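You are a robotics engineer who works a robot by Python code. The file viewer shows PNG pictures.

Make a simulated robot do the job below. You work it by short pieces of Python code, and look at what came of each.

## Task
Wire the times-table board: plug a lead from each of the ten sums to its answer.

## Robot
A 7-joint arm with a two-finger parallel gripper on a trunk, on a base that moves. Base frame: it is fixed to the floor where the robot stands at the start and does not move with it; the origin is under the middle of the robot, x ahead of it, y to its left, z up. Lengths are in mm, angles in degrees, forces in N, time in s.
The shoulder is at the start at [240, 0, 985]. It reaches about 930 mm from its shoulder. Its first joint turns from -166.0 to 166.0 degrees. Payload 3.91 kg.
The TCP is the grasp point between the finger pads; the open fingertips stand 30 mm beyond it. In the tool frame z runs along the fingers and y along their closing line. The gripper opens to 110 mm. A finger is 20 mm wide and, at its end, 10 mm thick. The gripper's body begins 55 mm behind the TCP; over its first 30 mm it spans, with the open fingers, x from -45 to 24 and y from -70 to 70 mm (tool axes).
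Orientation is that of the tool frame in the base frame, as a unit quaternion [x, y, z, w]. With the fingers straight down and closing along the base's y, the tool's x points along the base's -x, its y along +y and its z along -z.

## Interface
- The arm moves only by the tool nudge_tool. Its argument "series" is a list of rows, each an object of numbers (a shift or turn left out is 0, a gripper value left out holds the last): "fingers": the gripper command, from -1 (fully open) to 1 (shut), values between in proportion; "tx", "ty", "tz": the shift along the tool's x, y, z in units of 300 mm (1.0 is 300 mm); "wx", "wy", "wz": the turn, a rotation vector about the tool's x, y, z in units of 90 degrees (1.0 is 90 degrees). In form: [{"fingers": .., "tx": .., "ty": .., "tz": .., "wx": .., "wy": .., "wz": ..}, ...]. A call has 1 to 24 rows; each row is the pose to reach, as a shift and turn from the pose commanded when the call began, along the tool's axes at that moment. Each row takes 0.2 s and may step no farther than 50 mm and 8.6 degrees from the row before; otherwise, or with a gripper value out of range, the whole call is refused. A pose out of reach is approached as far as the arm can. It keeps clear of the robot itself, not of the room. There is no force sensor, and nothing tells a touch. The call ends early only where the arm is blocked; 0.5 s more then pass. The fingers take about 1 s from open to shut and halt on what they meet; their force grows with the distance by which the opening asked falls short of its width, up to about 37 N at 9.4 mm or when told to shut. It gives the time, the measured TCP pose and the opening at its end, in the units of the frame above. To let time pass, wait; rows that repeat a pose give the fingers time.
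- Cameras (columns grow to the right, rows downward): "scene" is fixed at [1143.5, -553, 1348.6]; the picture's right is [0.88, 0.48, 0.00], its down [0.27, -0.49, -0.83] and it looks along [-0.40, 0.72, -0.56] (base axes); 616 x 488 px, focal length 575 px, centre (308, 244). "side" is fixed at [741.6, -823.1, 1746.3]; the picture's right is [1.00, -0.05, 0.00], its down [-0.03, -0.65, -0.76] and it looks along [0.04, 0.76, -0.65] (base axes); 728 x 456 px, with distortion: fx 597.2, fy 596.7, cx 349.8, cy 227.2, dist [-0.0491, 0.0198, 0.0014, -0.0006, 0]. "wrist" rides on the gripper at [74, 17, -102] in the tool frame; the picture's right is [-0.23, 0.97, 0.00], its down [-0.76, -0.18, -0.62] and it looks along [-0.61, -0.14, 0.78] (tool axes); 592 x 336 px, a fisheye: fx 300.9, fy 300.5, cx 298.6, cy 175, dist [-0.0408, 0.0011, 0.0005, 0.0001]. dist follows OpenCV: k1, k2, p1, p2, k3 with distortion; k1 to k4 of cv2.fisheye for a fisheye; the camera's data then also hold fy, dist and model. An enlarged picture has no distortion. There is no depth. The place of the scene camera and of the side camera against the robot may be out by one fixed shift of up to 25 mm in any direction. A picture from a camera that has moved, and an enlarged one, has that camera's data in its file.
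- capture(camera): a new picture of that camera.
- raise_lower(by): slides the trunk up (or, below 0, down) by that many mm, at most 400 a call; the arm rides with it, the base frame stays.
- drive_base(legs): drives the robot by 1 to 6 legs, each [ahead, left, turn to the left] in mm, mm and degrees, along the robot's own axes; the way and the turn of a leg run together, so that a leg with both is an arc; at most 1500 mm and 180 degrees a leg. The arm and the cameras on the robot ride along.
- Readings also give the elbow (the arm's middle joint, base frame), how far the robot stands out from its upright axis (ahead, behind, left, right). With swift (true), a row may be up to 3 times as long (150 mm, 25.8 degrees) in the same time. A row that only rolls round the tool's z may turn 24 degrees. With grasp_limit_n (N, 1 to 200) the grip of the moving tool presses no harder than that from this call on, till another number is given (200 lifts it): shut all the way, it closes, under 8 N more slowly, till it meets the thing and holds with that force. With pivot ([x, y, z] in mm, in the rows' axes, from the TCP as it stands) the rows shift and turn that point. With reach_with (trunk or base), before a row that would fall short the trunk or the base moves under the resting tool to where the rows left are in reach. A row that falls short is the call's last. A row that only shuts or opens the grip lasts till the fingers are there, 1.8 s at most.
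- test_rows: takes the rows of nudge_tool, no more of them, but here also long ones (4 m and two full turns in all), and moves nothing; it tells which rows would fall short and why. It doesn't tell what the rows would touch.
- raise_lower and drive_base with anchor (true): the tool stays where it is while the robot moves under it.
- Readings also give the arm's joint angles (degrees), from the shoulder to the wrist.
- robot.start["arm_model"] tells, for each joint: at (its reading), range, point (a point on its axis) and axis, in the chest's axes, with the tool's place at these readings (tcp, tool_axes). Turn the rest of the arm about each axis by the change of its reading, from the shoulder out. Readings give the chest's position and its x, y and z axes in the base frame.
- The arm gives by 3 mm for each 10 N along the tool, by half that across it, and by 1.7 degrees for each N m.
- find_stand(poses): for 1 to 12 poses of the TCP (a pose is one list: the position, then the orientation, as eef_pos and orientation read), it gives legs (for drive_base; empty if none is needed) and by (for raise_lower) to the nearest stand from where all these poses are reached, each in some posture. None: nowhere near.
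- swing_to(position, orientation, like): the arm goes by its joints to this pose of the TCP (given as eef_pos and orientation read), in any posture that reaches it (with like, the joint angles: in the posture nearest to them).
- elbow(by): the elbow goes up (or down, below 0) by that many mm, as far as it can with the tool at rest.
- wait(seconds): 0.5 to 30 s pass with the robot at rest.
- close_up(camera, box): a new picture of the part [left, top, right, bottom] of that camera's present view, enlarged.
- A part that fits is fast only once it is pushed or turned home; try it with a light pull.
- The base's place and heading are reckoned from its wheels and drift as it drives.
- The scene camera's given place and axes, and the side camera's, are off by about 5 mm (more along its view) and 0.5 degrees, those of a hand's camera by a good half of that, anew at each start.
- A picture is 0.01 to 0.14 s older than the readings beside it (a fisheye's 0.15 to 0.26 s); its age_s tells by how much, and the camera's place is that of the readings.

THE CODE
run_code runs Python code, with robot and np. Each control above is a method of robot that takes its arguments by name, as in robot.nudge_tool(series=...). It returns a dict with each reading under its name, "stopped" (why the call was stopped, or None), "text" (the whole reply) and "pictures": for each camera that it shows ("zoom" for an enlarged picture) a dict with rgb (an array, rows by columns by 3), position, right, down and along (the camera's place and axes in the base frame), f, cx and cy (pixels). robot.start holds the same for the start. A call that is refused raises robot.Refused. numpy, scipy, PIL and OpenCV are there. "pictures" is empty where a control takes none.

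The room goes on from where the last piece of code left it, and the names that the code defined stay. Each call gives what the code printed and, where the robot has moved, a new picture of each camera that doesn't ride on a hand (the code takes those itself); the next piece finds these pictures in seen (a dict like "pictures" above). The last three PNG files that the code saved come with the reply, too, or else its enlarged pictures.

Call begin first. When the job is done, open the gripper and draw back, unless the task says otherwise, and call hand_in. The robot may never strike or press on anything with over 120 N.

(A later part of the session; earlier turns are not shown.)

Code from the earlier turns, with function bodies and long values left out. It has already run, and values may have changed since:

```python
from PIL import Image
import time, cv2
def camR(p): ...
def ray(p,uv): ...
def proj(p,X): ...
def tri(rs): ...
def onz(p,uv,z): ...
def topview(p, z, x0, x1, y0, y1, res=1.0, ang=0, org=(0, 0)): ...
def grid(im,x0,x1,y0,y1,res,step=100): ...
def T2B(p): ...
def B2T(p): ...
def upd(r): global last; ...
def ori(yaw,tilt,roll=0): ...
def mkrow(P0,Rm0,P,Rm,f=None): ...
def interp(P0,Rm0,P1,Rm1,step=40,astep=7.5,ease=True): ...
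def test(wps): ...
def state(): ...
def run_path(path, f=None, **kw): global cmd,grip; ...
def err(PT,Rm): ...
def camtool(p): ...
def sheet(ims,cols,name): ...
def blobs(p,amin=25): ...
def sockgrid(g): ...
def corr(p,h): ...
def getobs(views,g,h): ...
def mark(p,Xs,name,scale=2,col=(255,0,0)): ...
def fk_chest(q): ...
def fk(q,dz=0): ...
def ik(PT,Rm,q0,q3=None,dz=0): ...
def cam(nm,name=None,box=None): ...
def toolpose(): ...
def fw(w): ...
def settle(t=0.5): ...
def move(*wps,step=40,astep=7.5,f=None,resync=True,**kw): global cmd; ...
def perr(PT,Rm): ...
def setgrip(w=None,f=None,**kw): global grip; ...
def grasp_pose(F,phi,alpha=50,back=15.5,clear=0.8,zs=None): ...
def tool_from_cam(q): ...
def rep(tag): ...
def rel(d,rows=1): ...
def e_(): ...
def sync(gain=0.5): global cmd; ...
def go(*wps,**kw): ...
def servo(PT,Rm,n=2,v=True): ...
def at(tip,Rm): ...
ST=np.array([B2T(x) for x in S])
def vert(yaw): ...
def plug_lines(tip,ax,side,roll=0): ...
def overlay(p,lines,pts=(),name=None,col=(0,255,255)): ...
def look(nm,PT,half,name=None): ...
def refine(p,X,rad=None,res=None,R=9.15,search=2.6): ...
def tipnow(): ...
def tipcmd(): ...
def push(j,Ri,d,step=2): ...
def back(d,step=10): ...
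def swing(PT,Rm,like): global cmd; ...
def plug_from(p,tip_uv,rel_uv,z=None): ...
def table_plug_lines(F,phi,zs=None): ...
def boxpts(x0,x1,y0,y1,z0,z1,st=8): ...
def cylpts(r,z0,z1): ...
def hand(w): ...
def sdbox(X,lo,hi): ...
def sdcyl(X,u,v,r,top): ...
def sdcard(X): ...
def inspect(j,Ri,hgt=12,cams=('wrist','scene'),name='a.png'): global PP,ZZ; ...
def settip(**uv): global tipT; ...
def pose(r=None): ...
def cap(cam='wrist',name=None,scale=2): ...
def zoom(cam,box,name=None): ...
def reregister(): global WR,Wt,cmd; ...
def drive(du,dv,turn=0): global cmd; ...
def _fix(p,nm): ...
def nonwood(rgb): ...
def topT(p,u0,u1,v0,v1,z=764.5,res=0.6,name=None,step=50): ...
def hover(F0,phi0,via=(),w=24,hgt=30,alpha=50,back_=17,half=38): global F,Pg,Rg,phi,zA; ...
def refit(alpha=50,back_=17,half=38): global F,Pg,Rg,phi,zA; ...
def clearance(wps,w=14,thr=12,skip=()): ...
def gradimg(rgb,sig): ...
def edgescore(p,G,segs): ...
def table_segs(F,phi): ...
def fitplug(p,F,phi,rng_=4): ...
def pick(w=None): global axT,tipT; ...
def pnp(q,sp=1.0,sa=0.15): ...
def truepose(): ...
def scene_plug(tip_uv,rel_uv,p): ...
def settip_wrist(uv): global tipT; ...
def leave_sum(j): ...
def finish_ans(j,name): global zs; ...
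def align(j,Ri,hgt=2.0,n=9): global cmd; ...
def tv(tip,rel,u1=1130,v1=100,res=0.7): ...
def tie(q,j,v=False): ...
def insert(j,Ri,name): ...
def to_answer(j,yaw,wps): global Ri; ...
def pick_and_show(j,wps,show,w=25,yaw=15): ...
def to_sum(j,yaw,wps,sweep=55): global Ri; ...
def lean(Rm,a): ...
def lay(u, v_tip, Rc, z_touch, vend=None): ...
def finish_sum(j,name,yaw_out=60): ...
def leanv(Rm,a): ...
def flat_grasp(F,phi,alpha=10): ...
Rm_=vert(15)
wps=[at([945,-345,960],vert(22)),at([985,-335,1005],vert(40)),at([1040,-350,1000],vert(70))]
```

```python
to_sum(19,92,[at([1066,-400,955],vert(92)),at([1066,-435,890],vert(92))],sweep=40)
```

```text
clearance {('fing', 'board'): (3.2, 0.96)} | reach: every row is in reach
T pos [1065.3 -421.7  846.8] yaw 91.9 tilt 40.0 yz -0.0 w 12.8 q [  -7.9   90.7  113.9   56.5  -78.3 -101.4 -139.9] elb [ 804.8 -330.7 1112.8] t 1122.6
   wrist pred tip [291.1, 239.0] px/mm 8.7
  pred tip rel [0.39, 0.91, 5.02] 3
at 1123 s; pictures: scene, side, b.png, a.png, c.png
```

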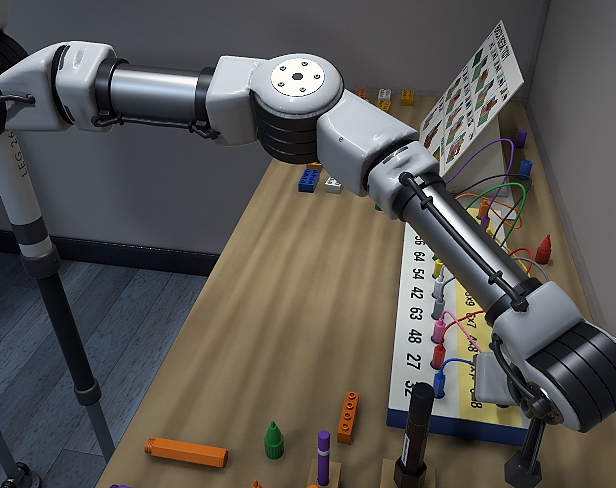

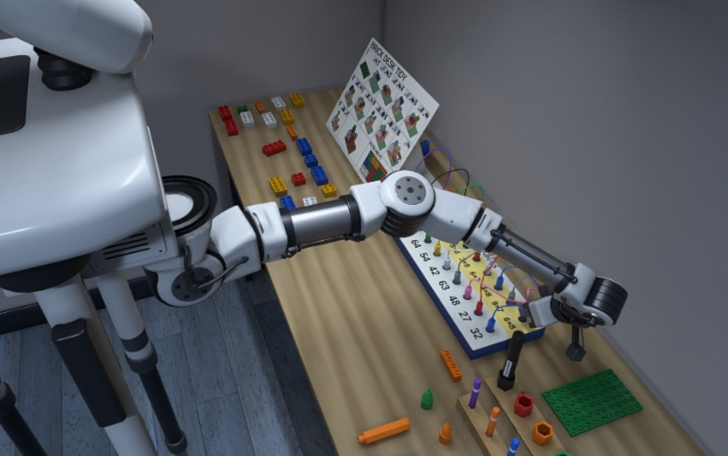

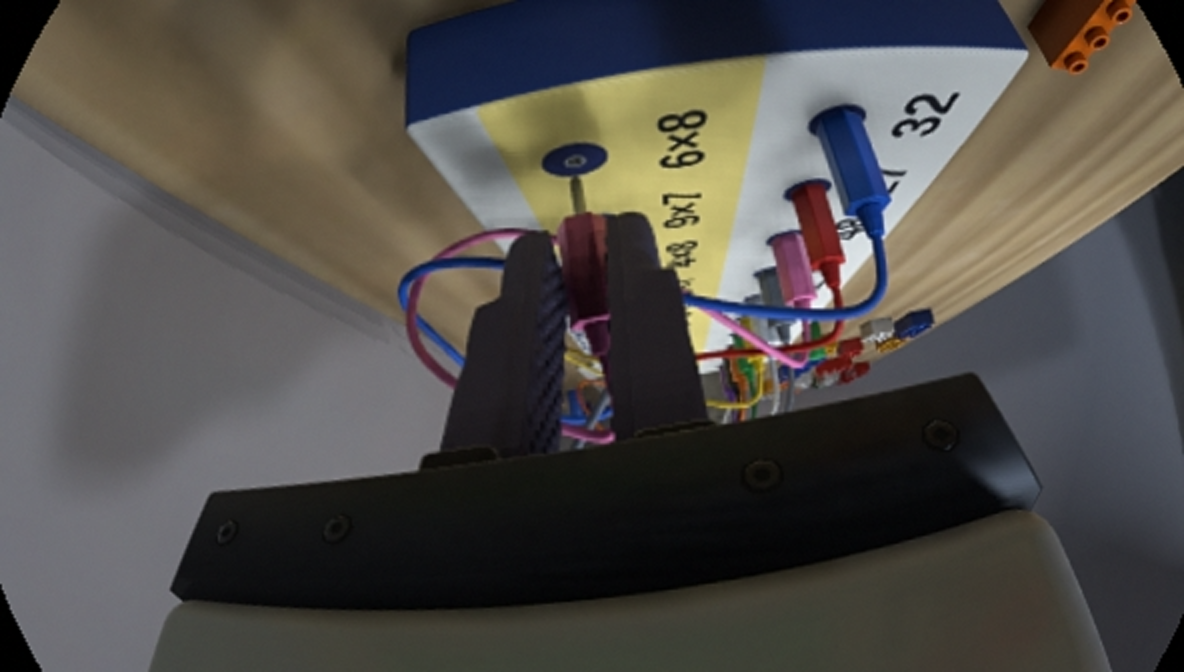

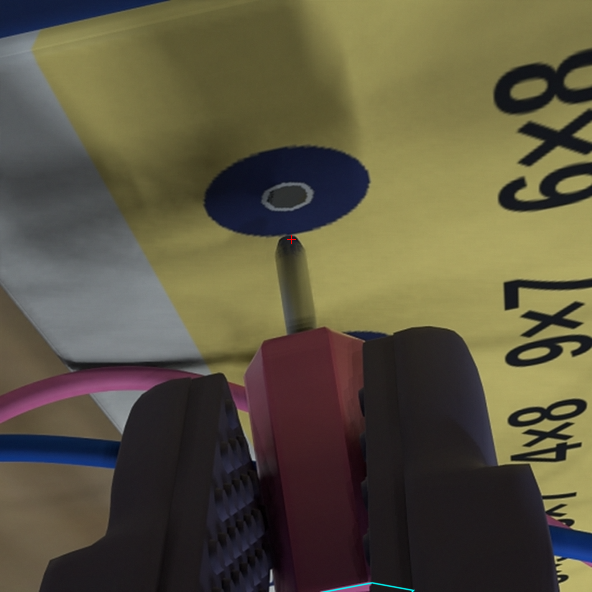

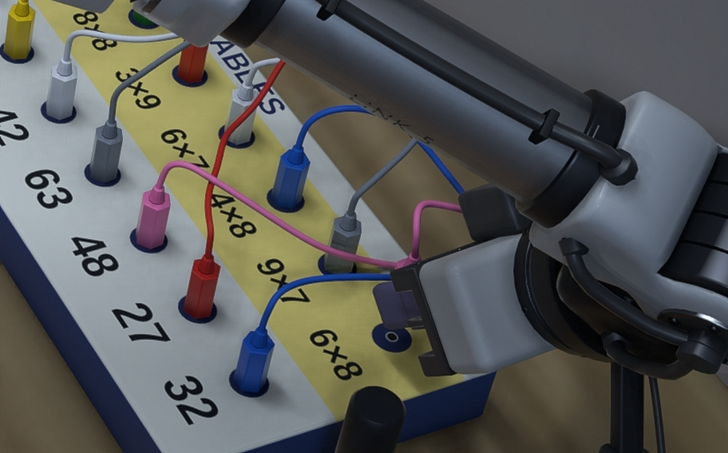

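```python
finish_sum(19,'pink')
```

```text
align [0.38, 0.87, 1.57] 3
  align [-0.59, 0.72, 0.56] 3
  align [0.56, -0.07, 0.51] 3
  push 3.5 tip [-0.29, 0.34, -2.92] lag 0.6 3 w 12.8
  push 7.5 tip [-0.35, 0.16, -7.28] lag 0.2 3 w 12.8
  push 12 tip [-0.33, 0.25, -8.65] lag 3.4 2 w 12.8
  push 16 tip [-0.33, 0.36, -12.38] lag 3.6 3 w 12.8
  push 18.5 tip [0.09, -0.84, -13.37] lag 5.1 1 w 12.8
  push 20 tip [-0.16, -0.05, -13.62] lag 6.4 1 w 12.8
  push 15 tip [-0.04, -0.53, -13.66] lag 1.3 2 w 12.8
  push 11.8 tip [-0.05, -0.37, -13.34] lag -1.5 2 w 12.8
  pull moved 0.28
seated True
  clearance {} | reach: every row is in reach
T pos [ 847.6 -331.9 1008.4] yaw 15.4 tilt 4.7 yz -0.2 w 23.9 q [ -66.1  102.7   81.9  124.6 -100.5  -87.9  -74.8] elb [ 623.5  -40.2 1211.8] t 1144.7
at 1145 s; pictures: scene, side, a.png, b.png
```

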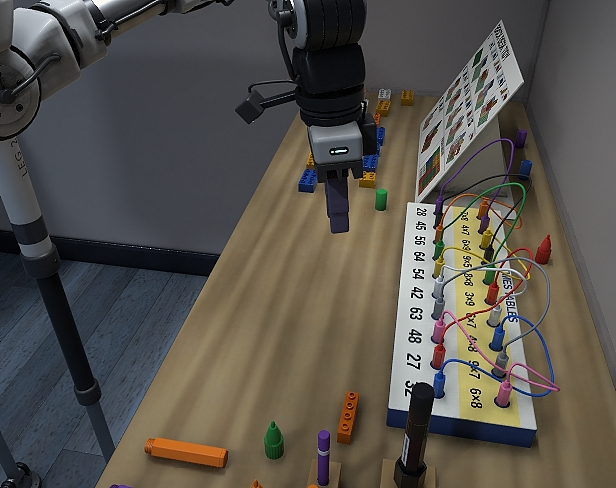

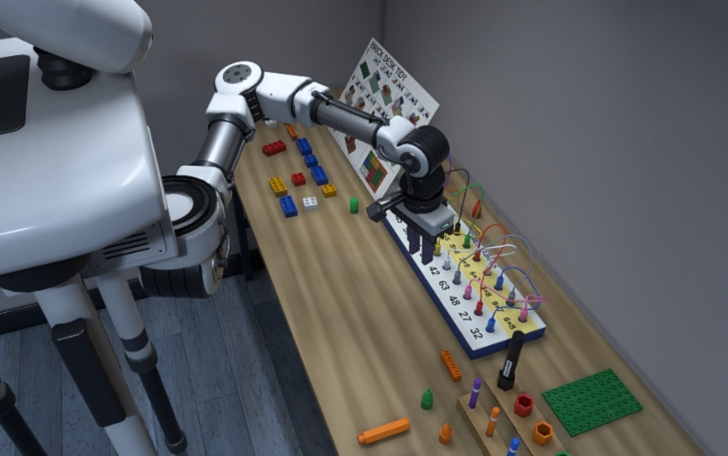

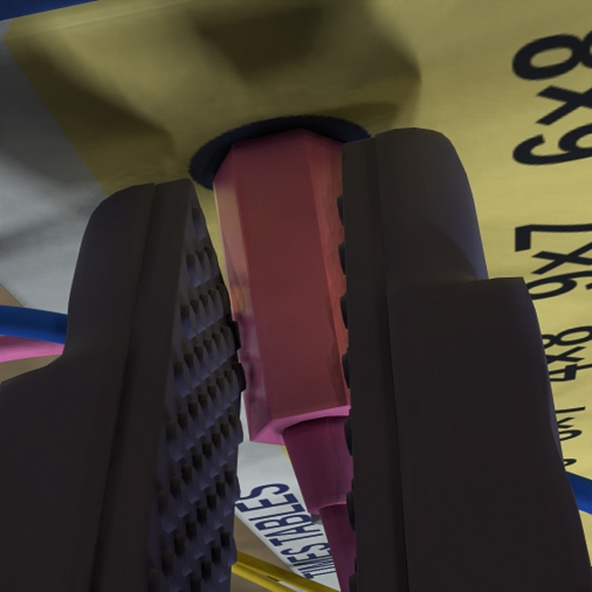

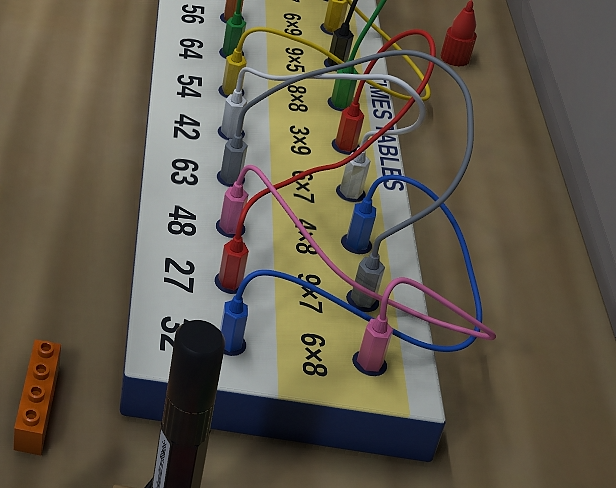

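```python
setgrip(f=-1)
wps=[([780,-330,1010],ori(10,5))]
if clearance(wps,w=110,thr=25): go(*wps,step=25); settle(1.0); state()
ims=[]
for row in (0,10):
    r=[]
    for k in (0.5,2.5,4.5,6.5,8.5):
        c=(ST[row+int(k)]+ST[row+int(k)+1])/2+[0,0,14]
        z=look('side',c,58); r.append(cv2.resize(z['rgb'][:,136:592],(380,380),interpolation=cv2.INTER_AREA))
    ims.append(np.hstack(r))
Image.fromarray(np.vstack(ims)).save('a.png')
ims=[]
for row in (0,10):
    r=[]
    for k in (0.5,2.5,4.5,6.5,8.5):
        c=(ST[row+int(k)]+ST[row+int(k)+1])/2+[0,0,14]
        z=look('scene',c,55); r.append(cv2.resize(z['rgb'][:,64:552],(380,380),interpolation=cv2.INTER_AREA))
    ims.append(np.hstack(r))
Image.fromarray(np.vstack(ims)).save('b.png')
look('side',[1040,-180,820],290,'c.png')
```

```text
clearance {} | reach: every row is in reach
T pos [ 779.8 -330.2 1010.3] yaw 10.1 tilt 5.2 yz 0.1 w 109.7 q [ -73.6  101.9   77.7  137.2 -102.1  -88.2  -75. ] elb [ 578.9  -19.7 1208.3] t 1148.6
at 1149 s; pictures: scene, side, a.png, b.png, c.png
```

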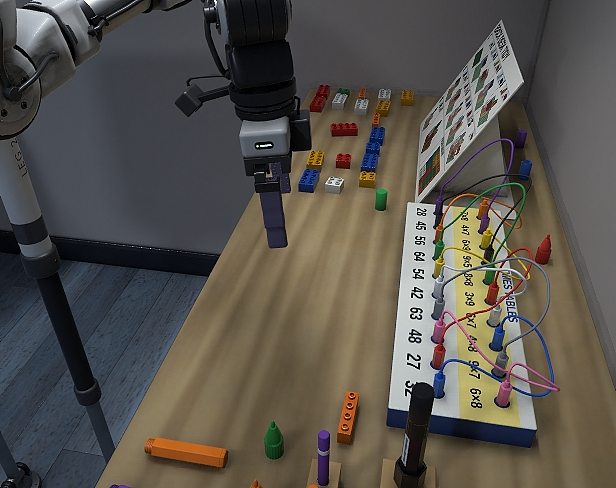

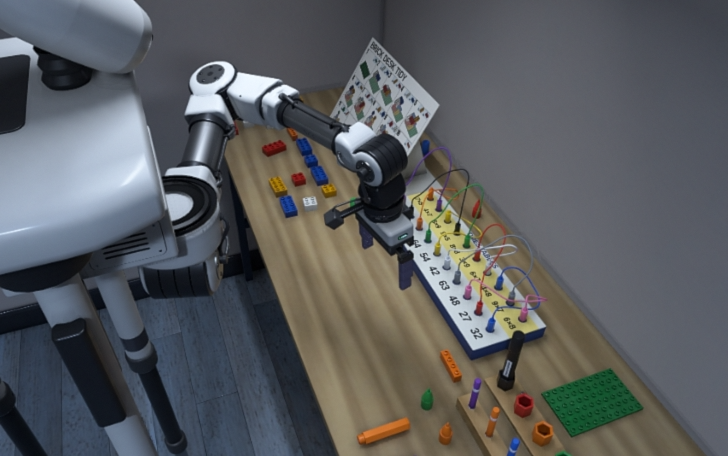

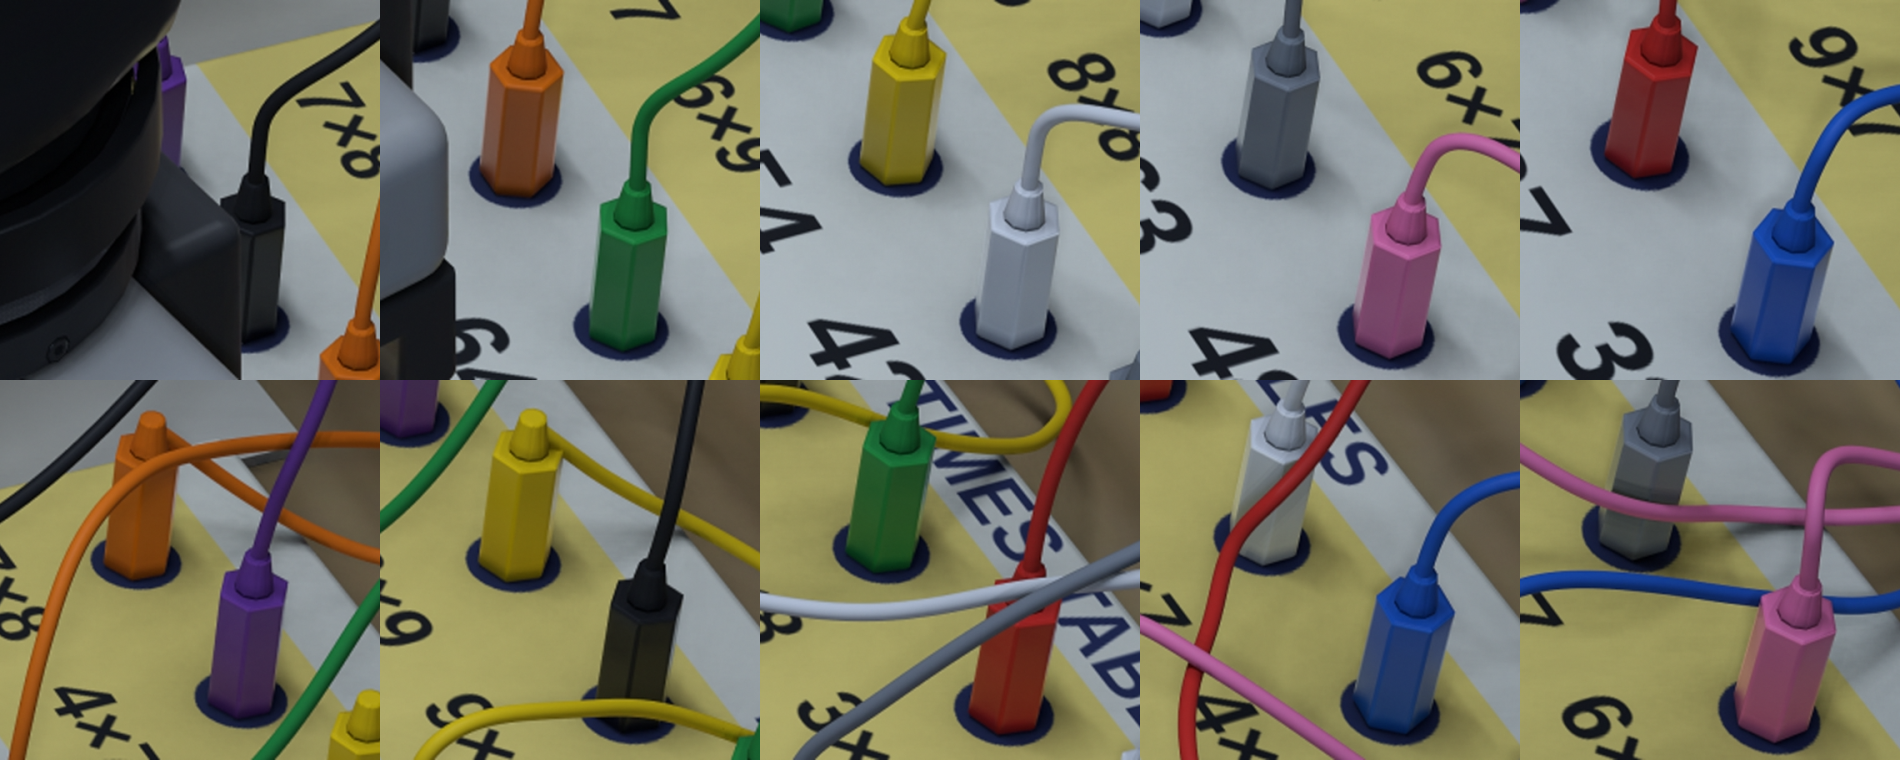

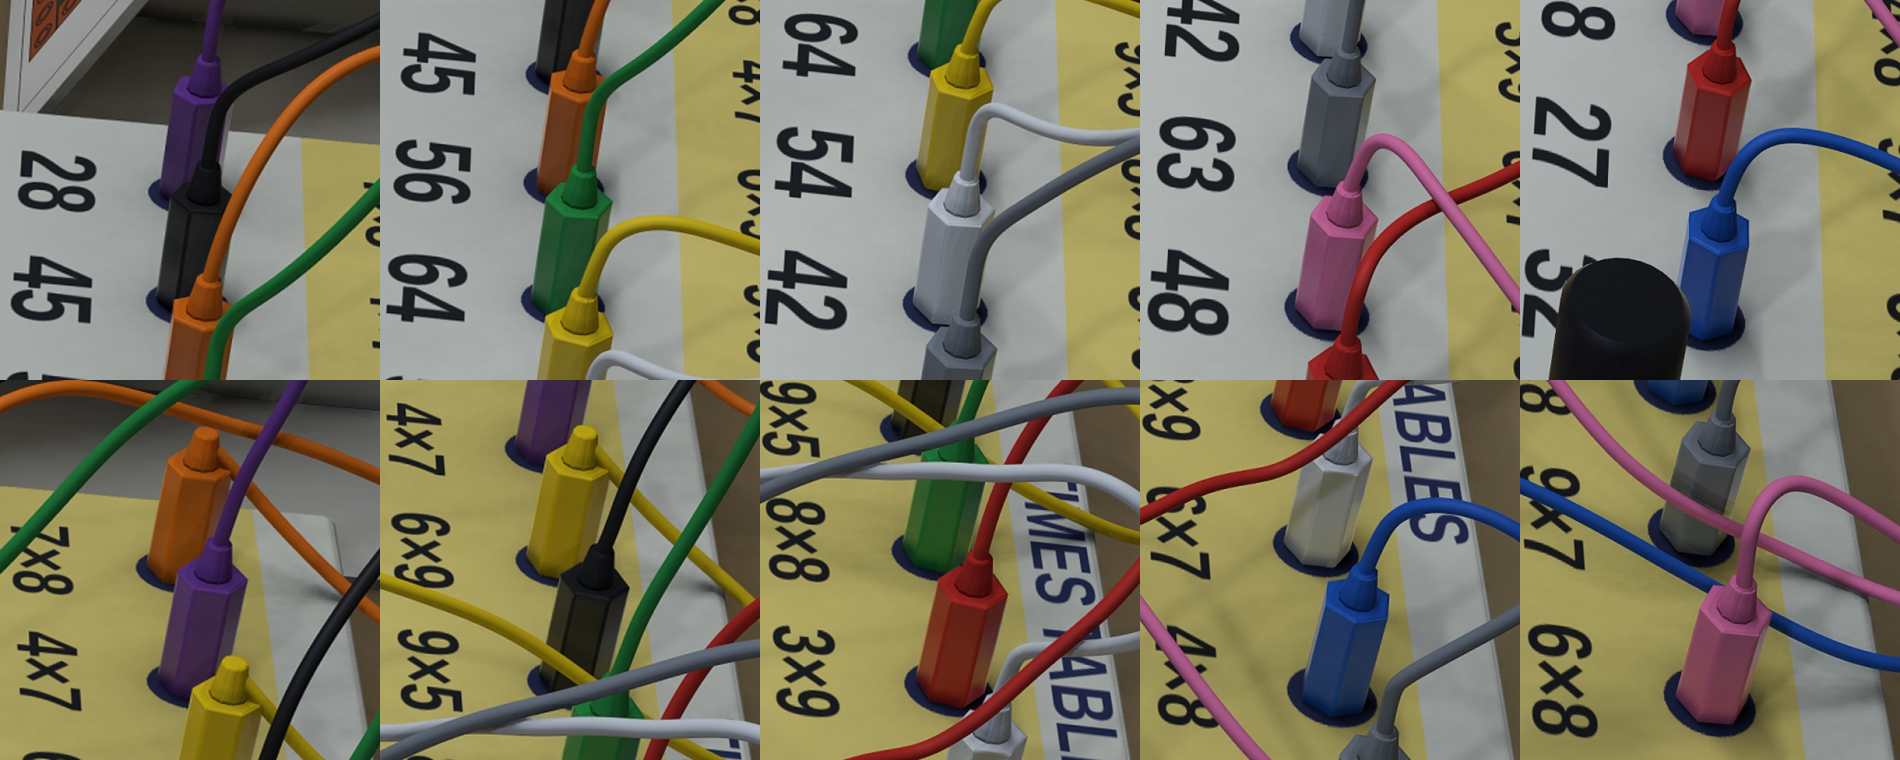

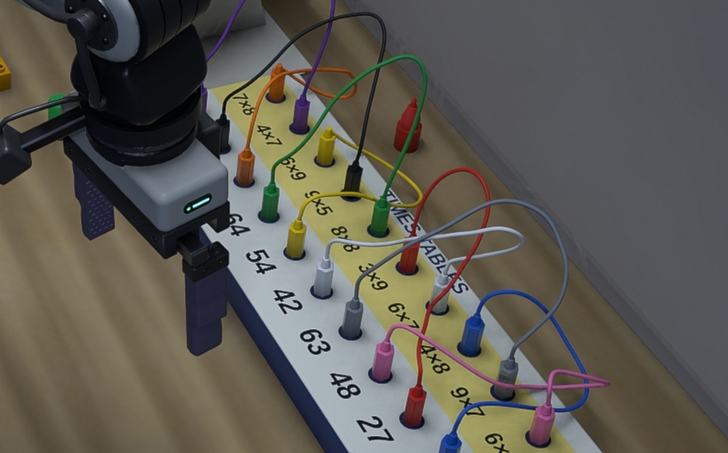

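```python
settle(5)
rows=[]
for nm,n in (('scene','a.png'),('side','b.png')):
    a=robot.start['pictures'][nm]['rgb']; b=robot.capture(camera=nm)['pictures'][nm]['rgb']
    im=np.hstack([a,b]); im=cv2.resize(im,None,fx=1.4,fy=1.4,interpolation=cv2.INTER_CUBIC); Image.fromarray(im).save(n)
a=robot.start['pictures']['scene']['rgb']; b=robot.capture(camera='scene')['pictures']['scene']['rgb']
Image.fromarray(cv2.resize((a//2+b//2).astype(np.uint8),None,fx=2,fy=2,interpolation=cv2.INTER_CUBIC)).save('c.png')
```

```text
at 1154 s; pictures: scene, side, a.png, c.png
```

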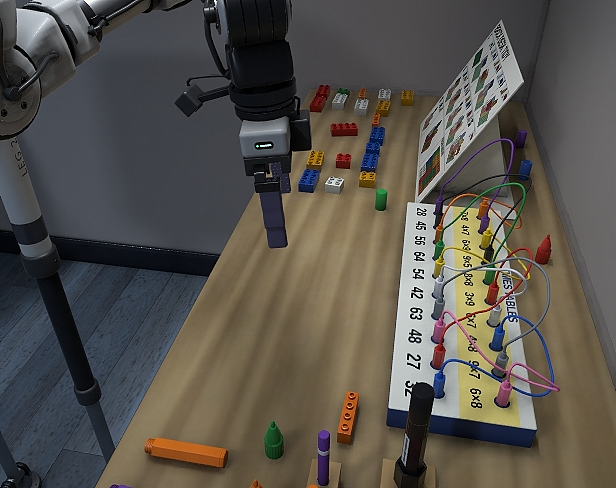

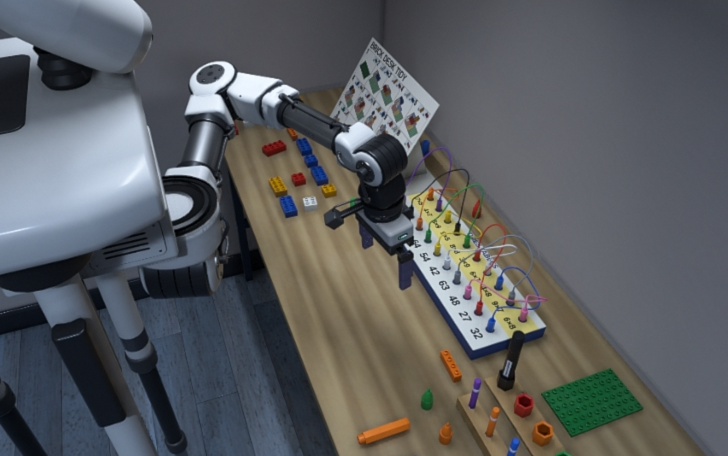

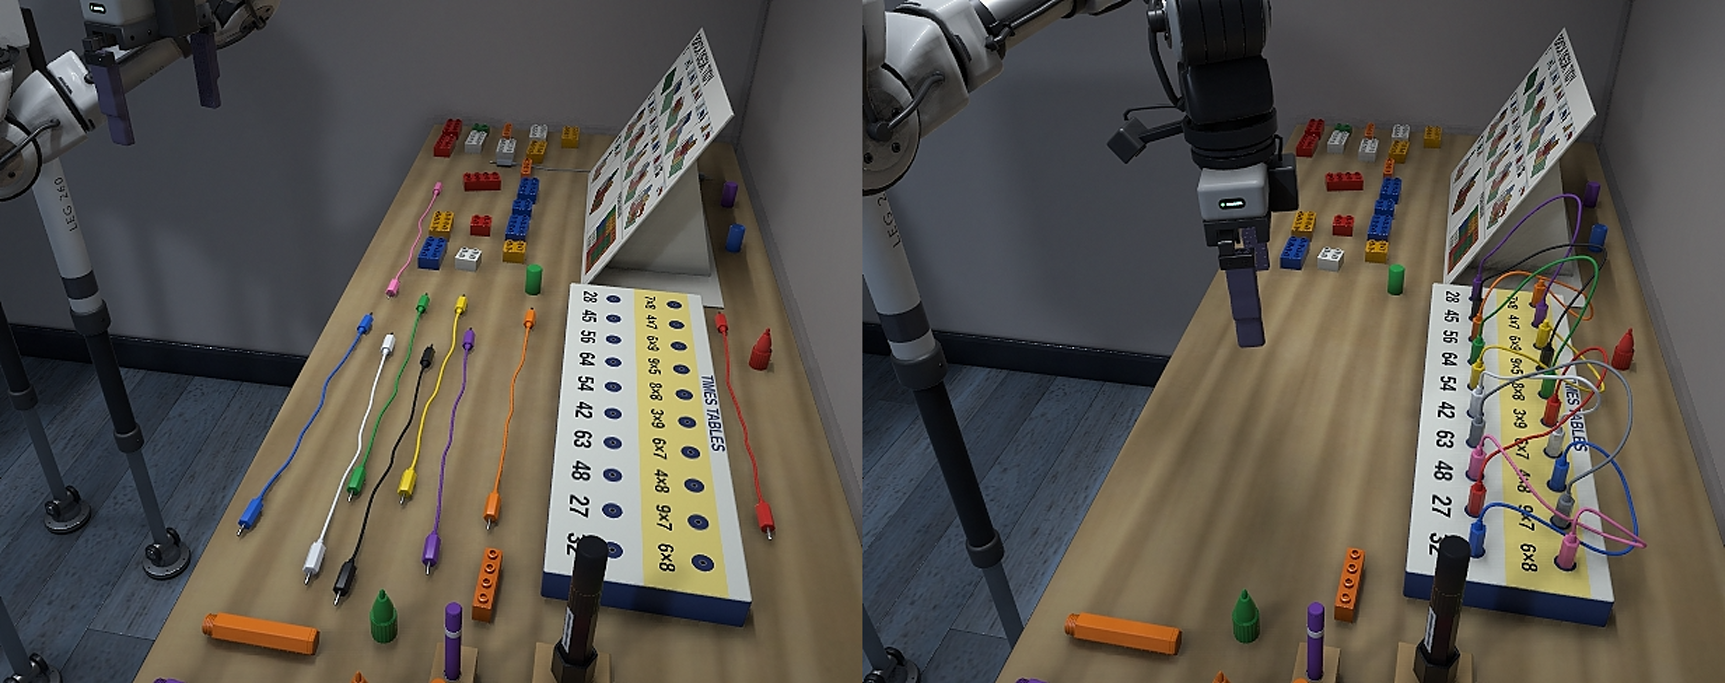

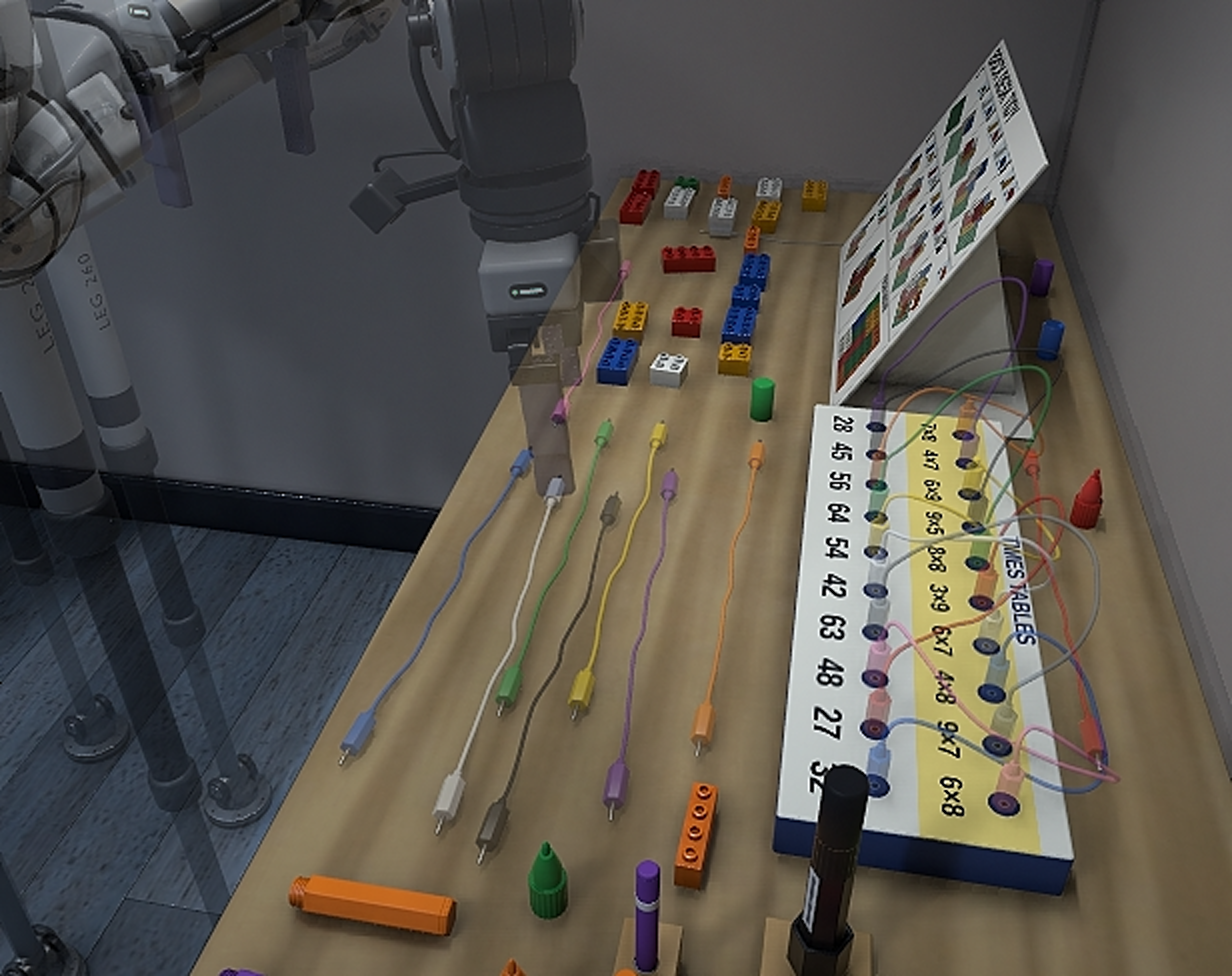

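Request:
hand_in()

```text
Handed in.
```

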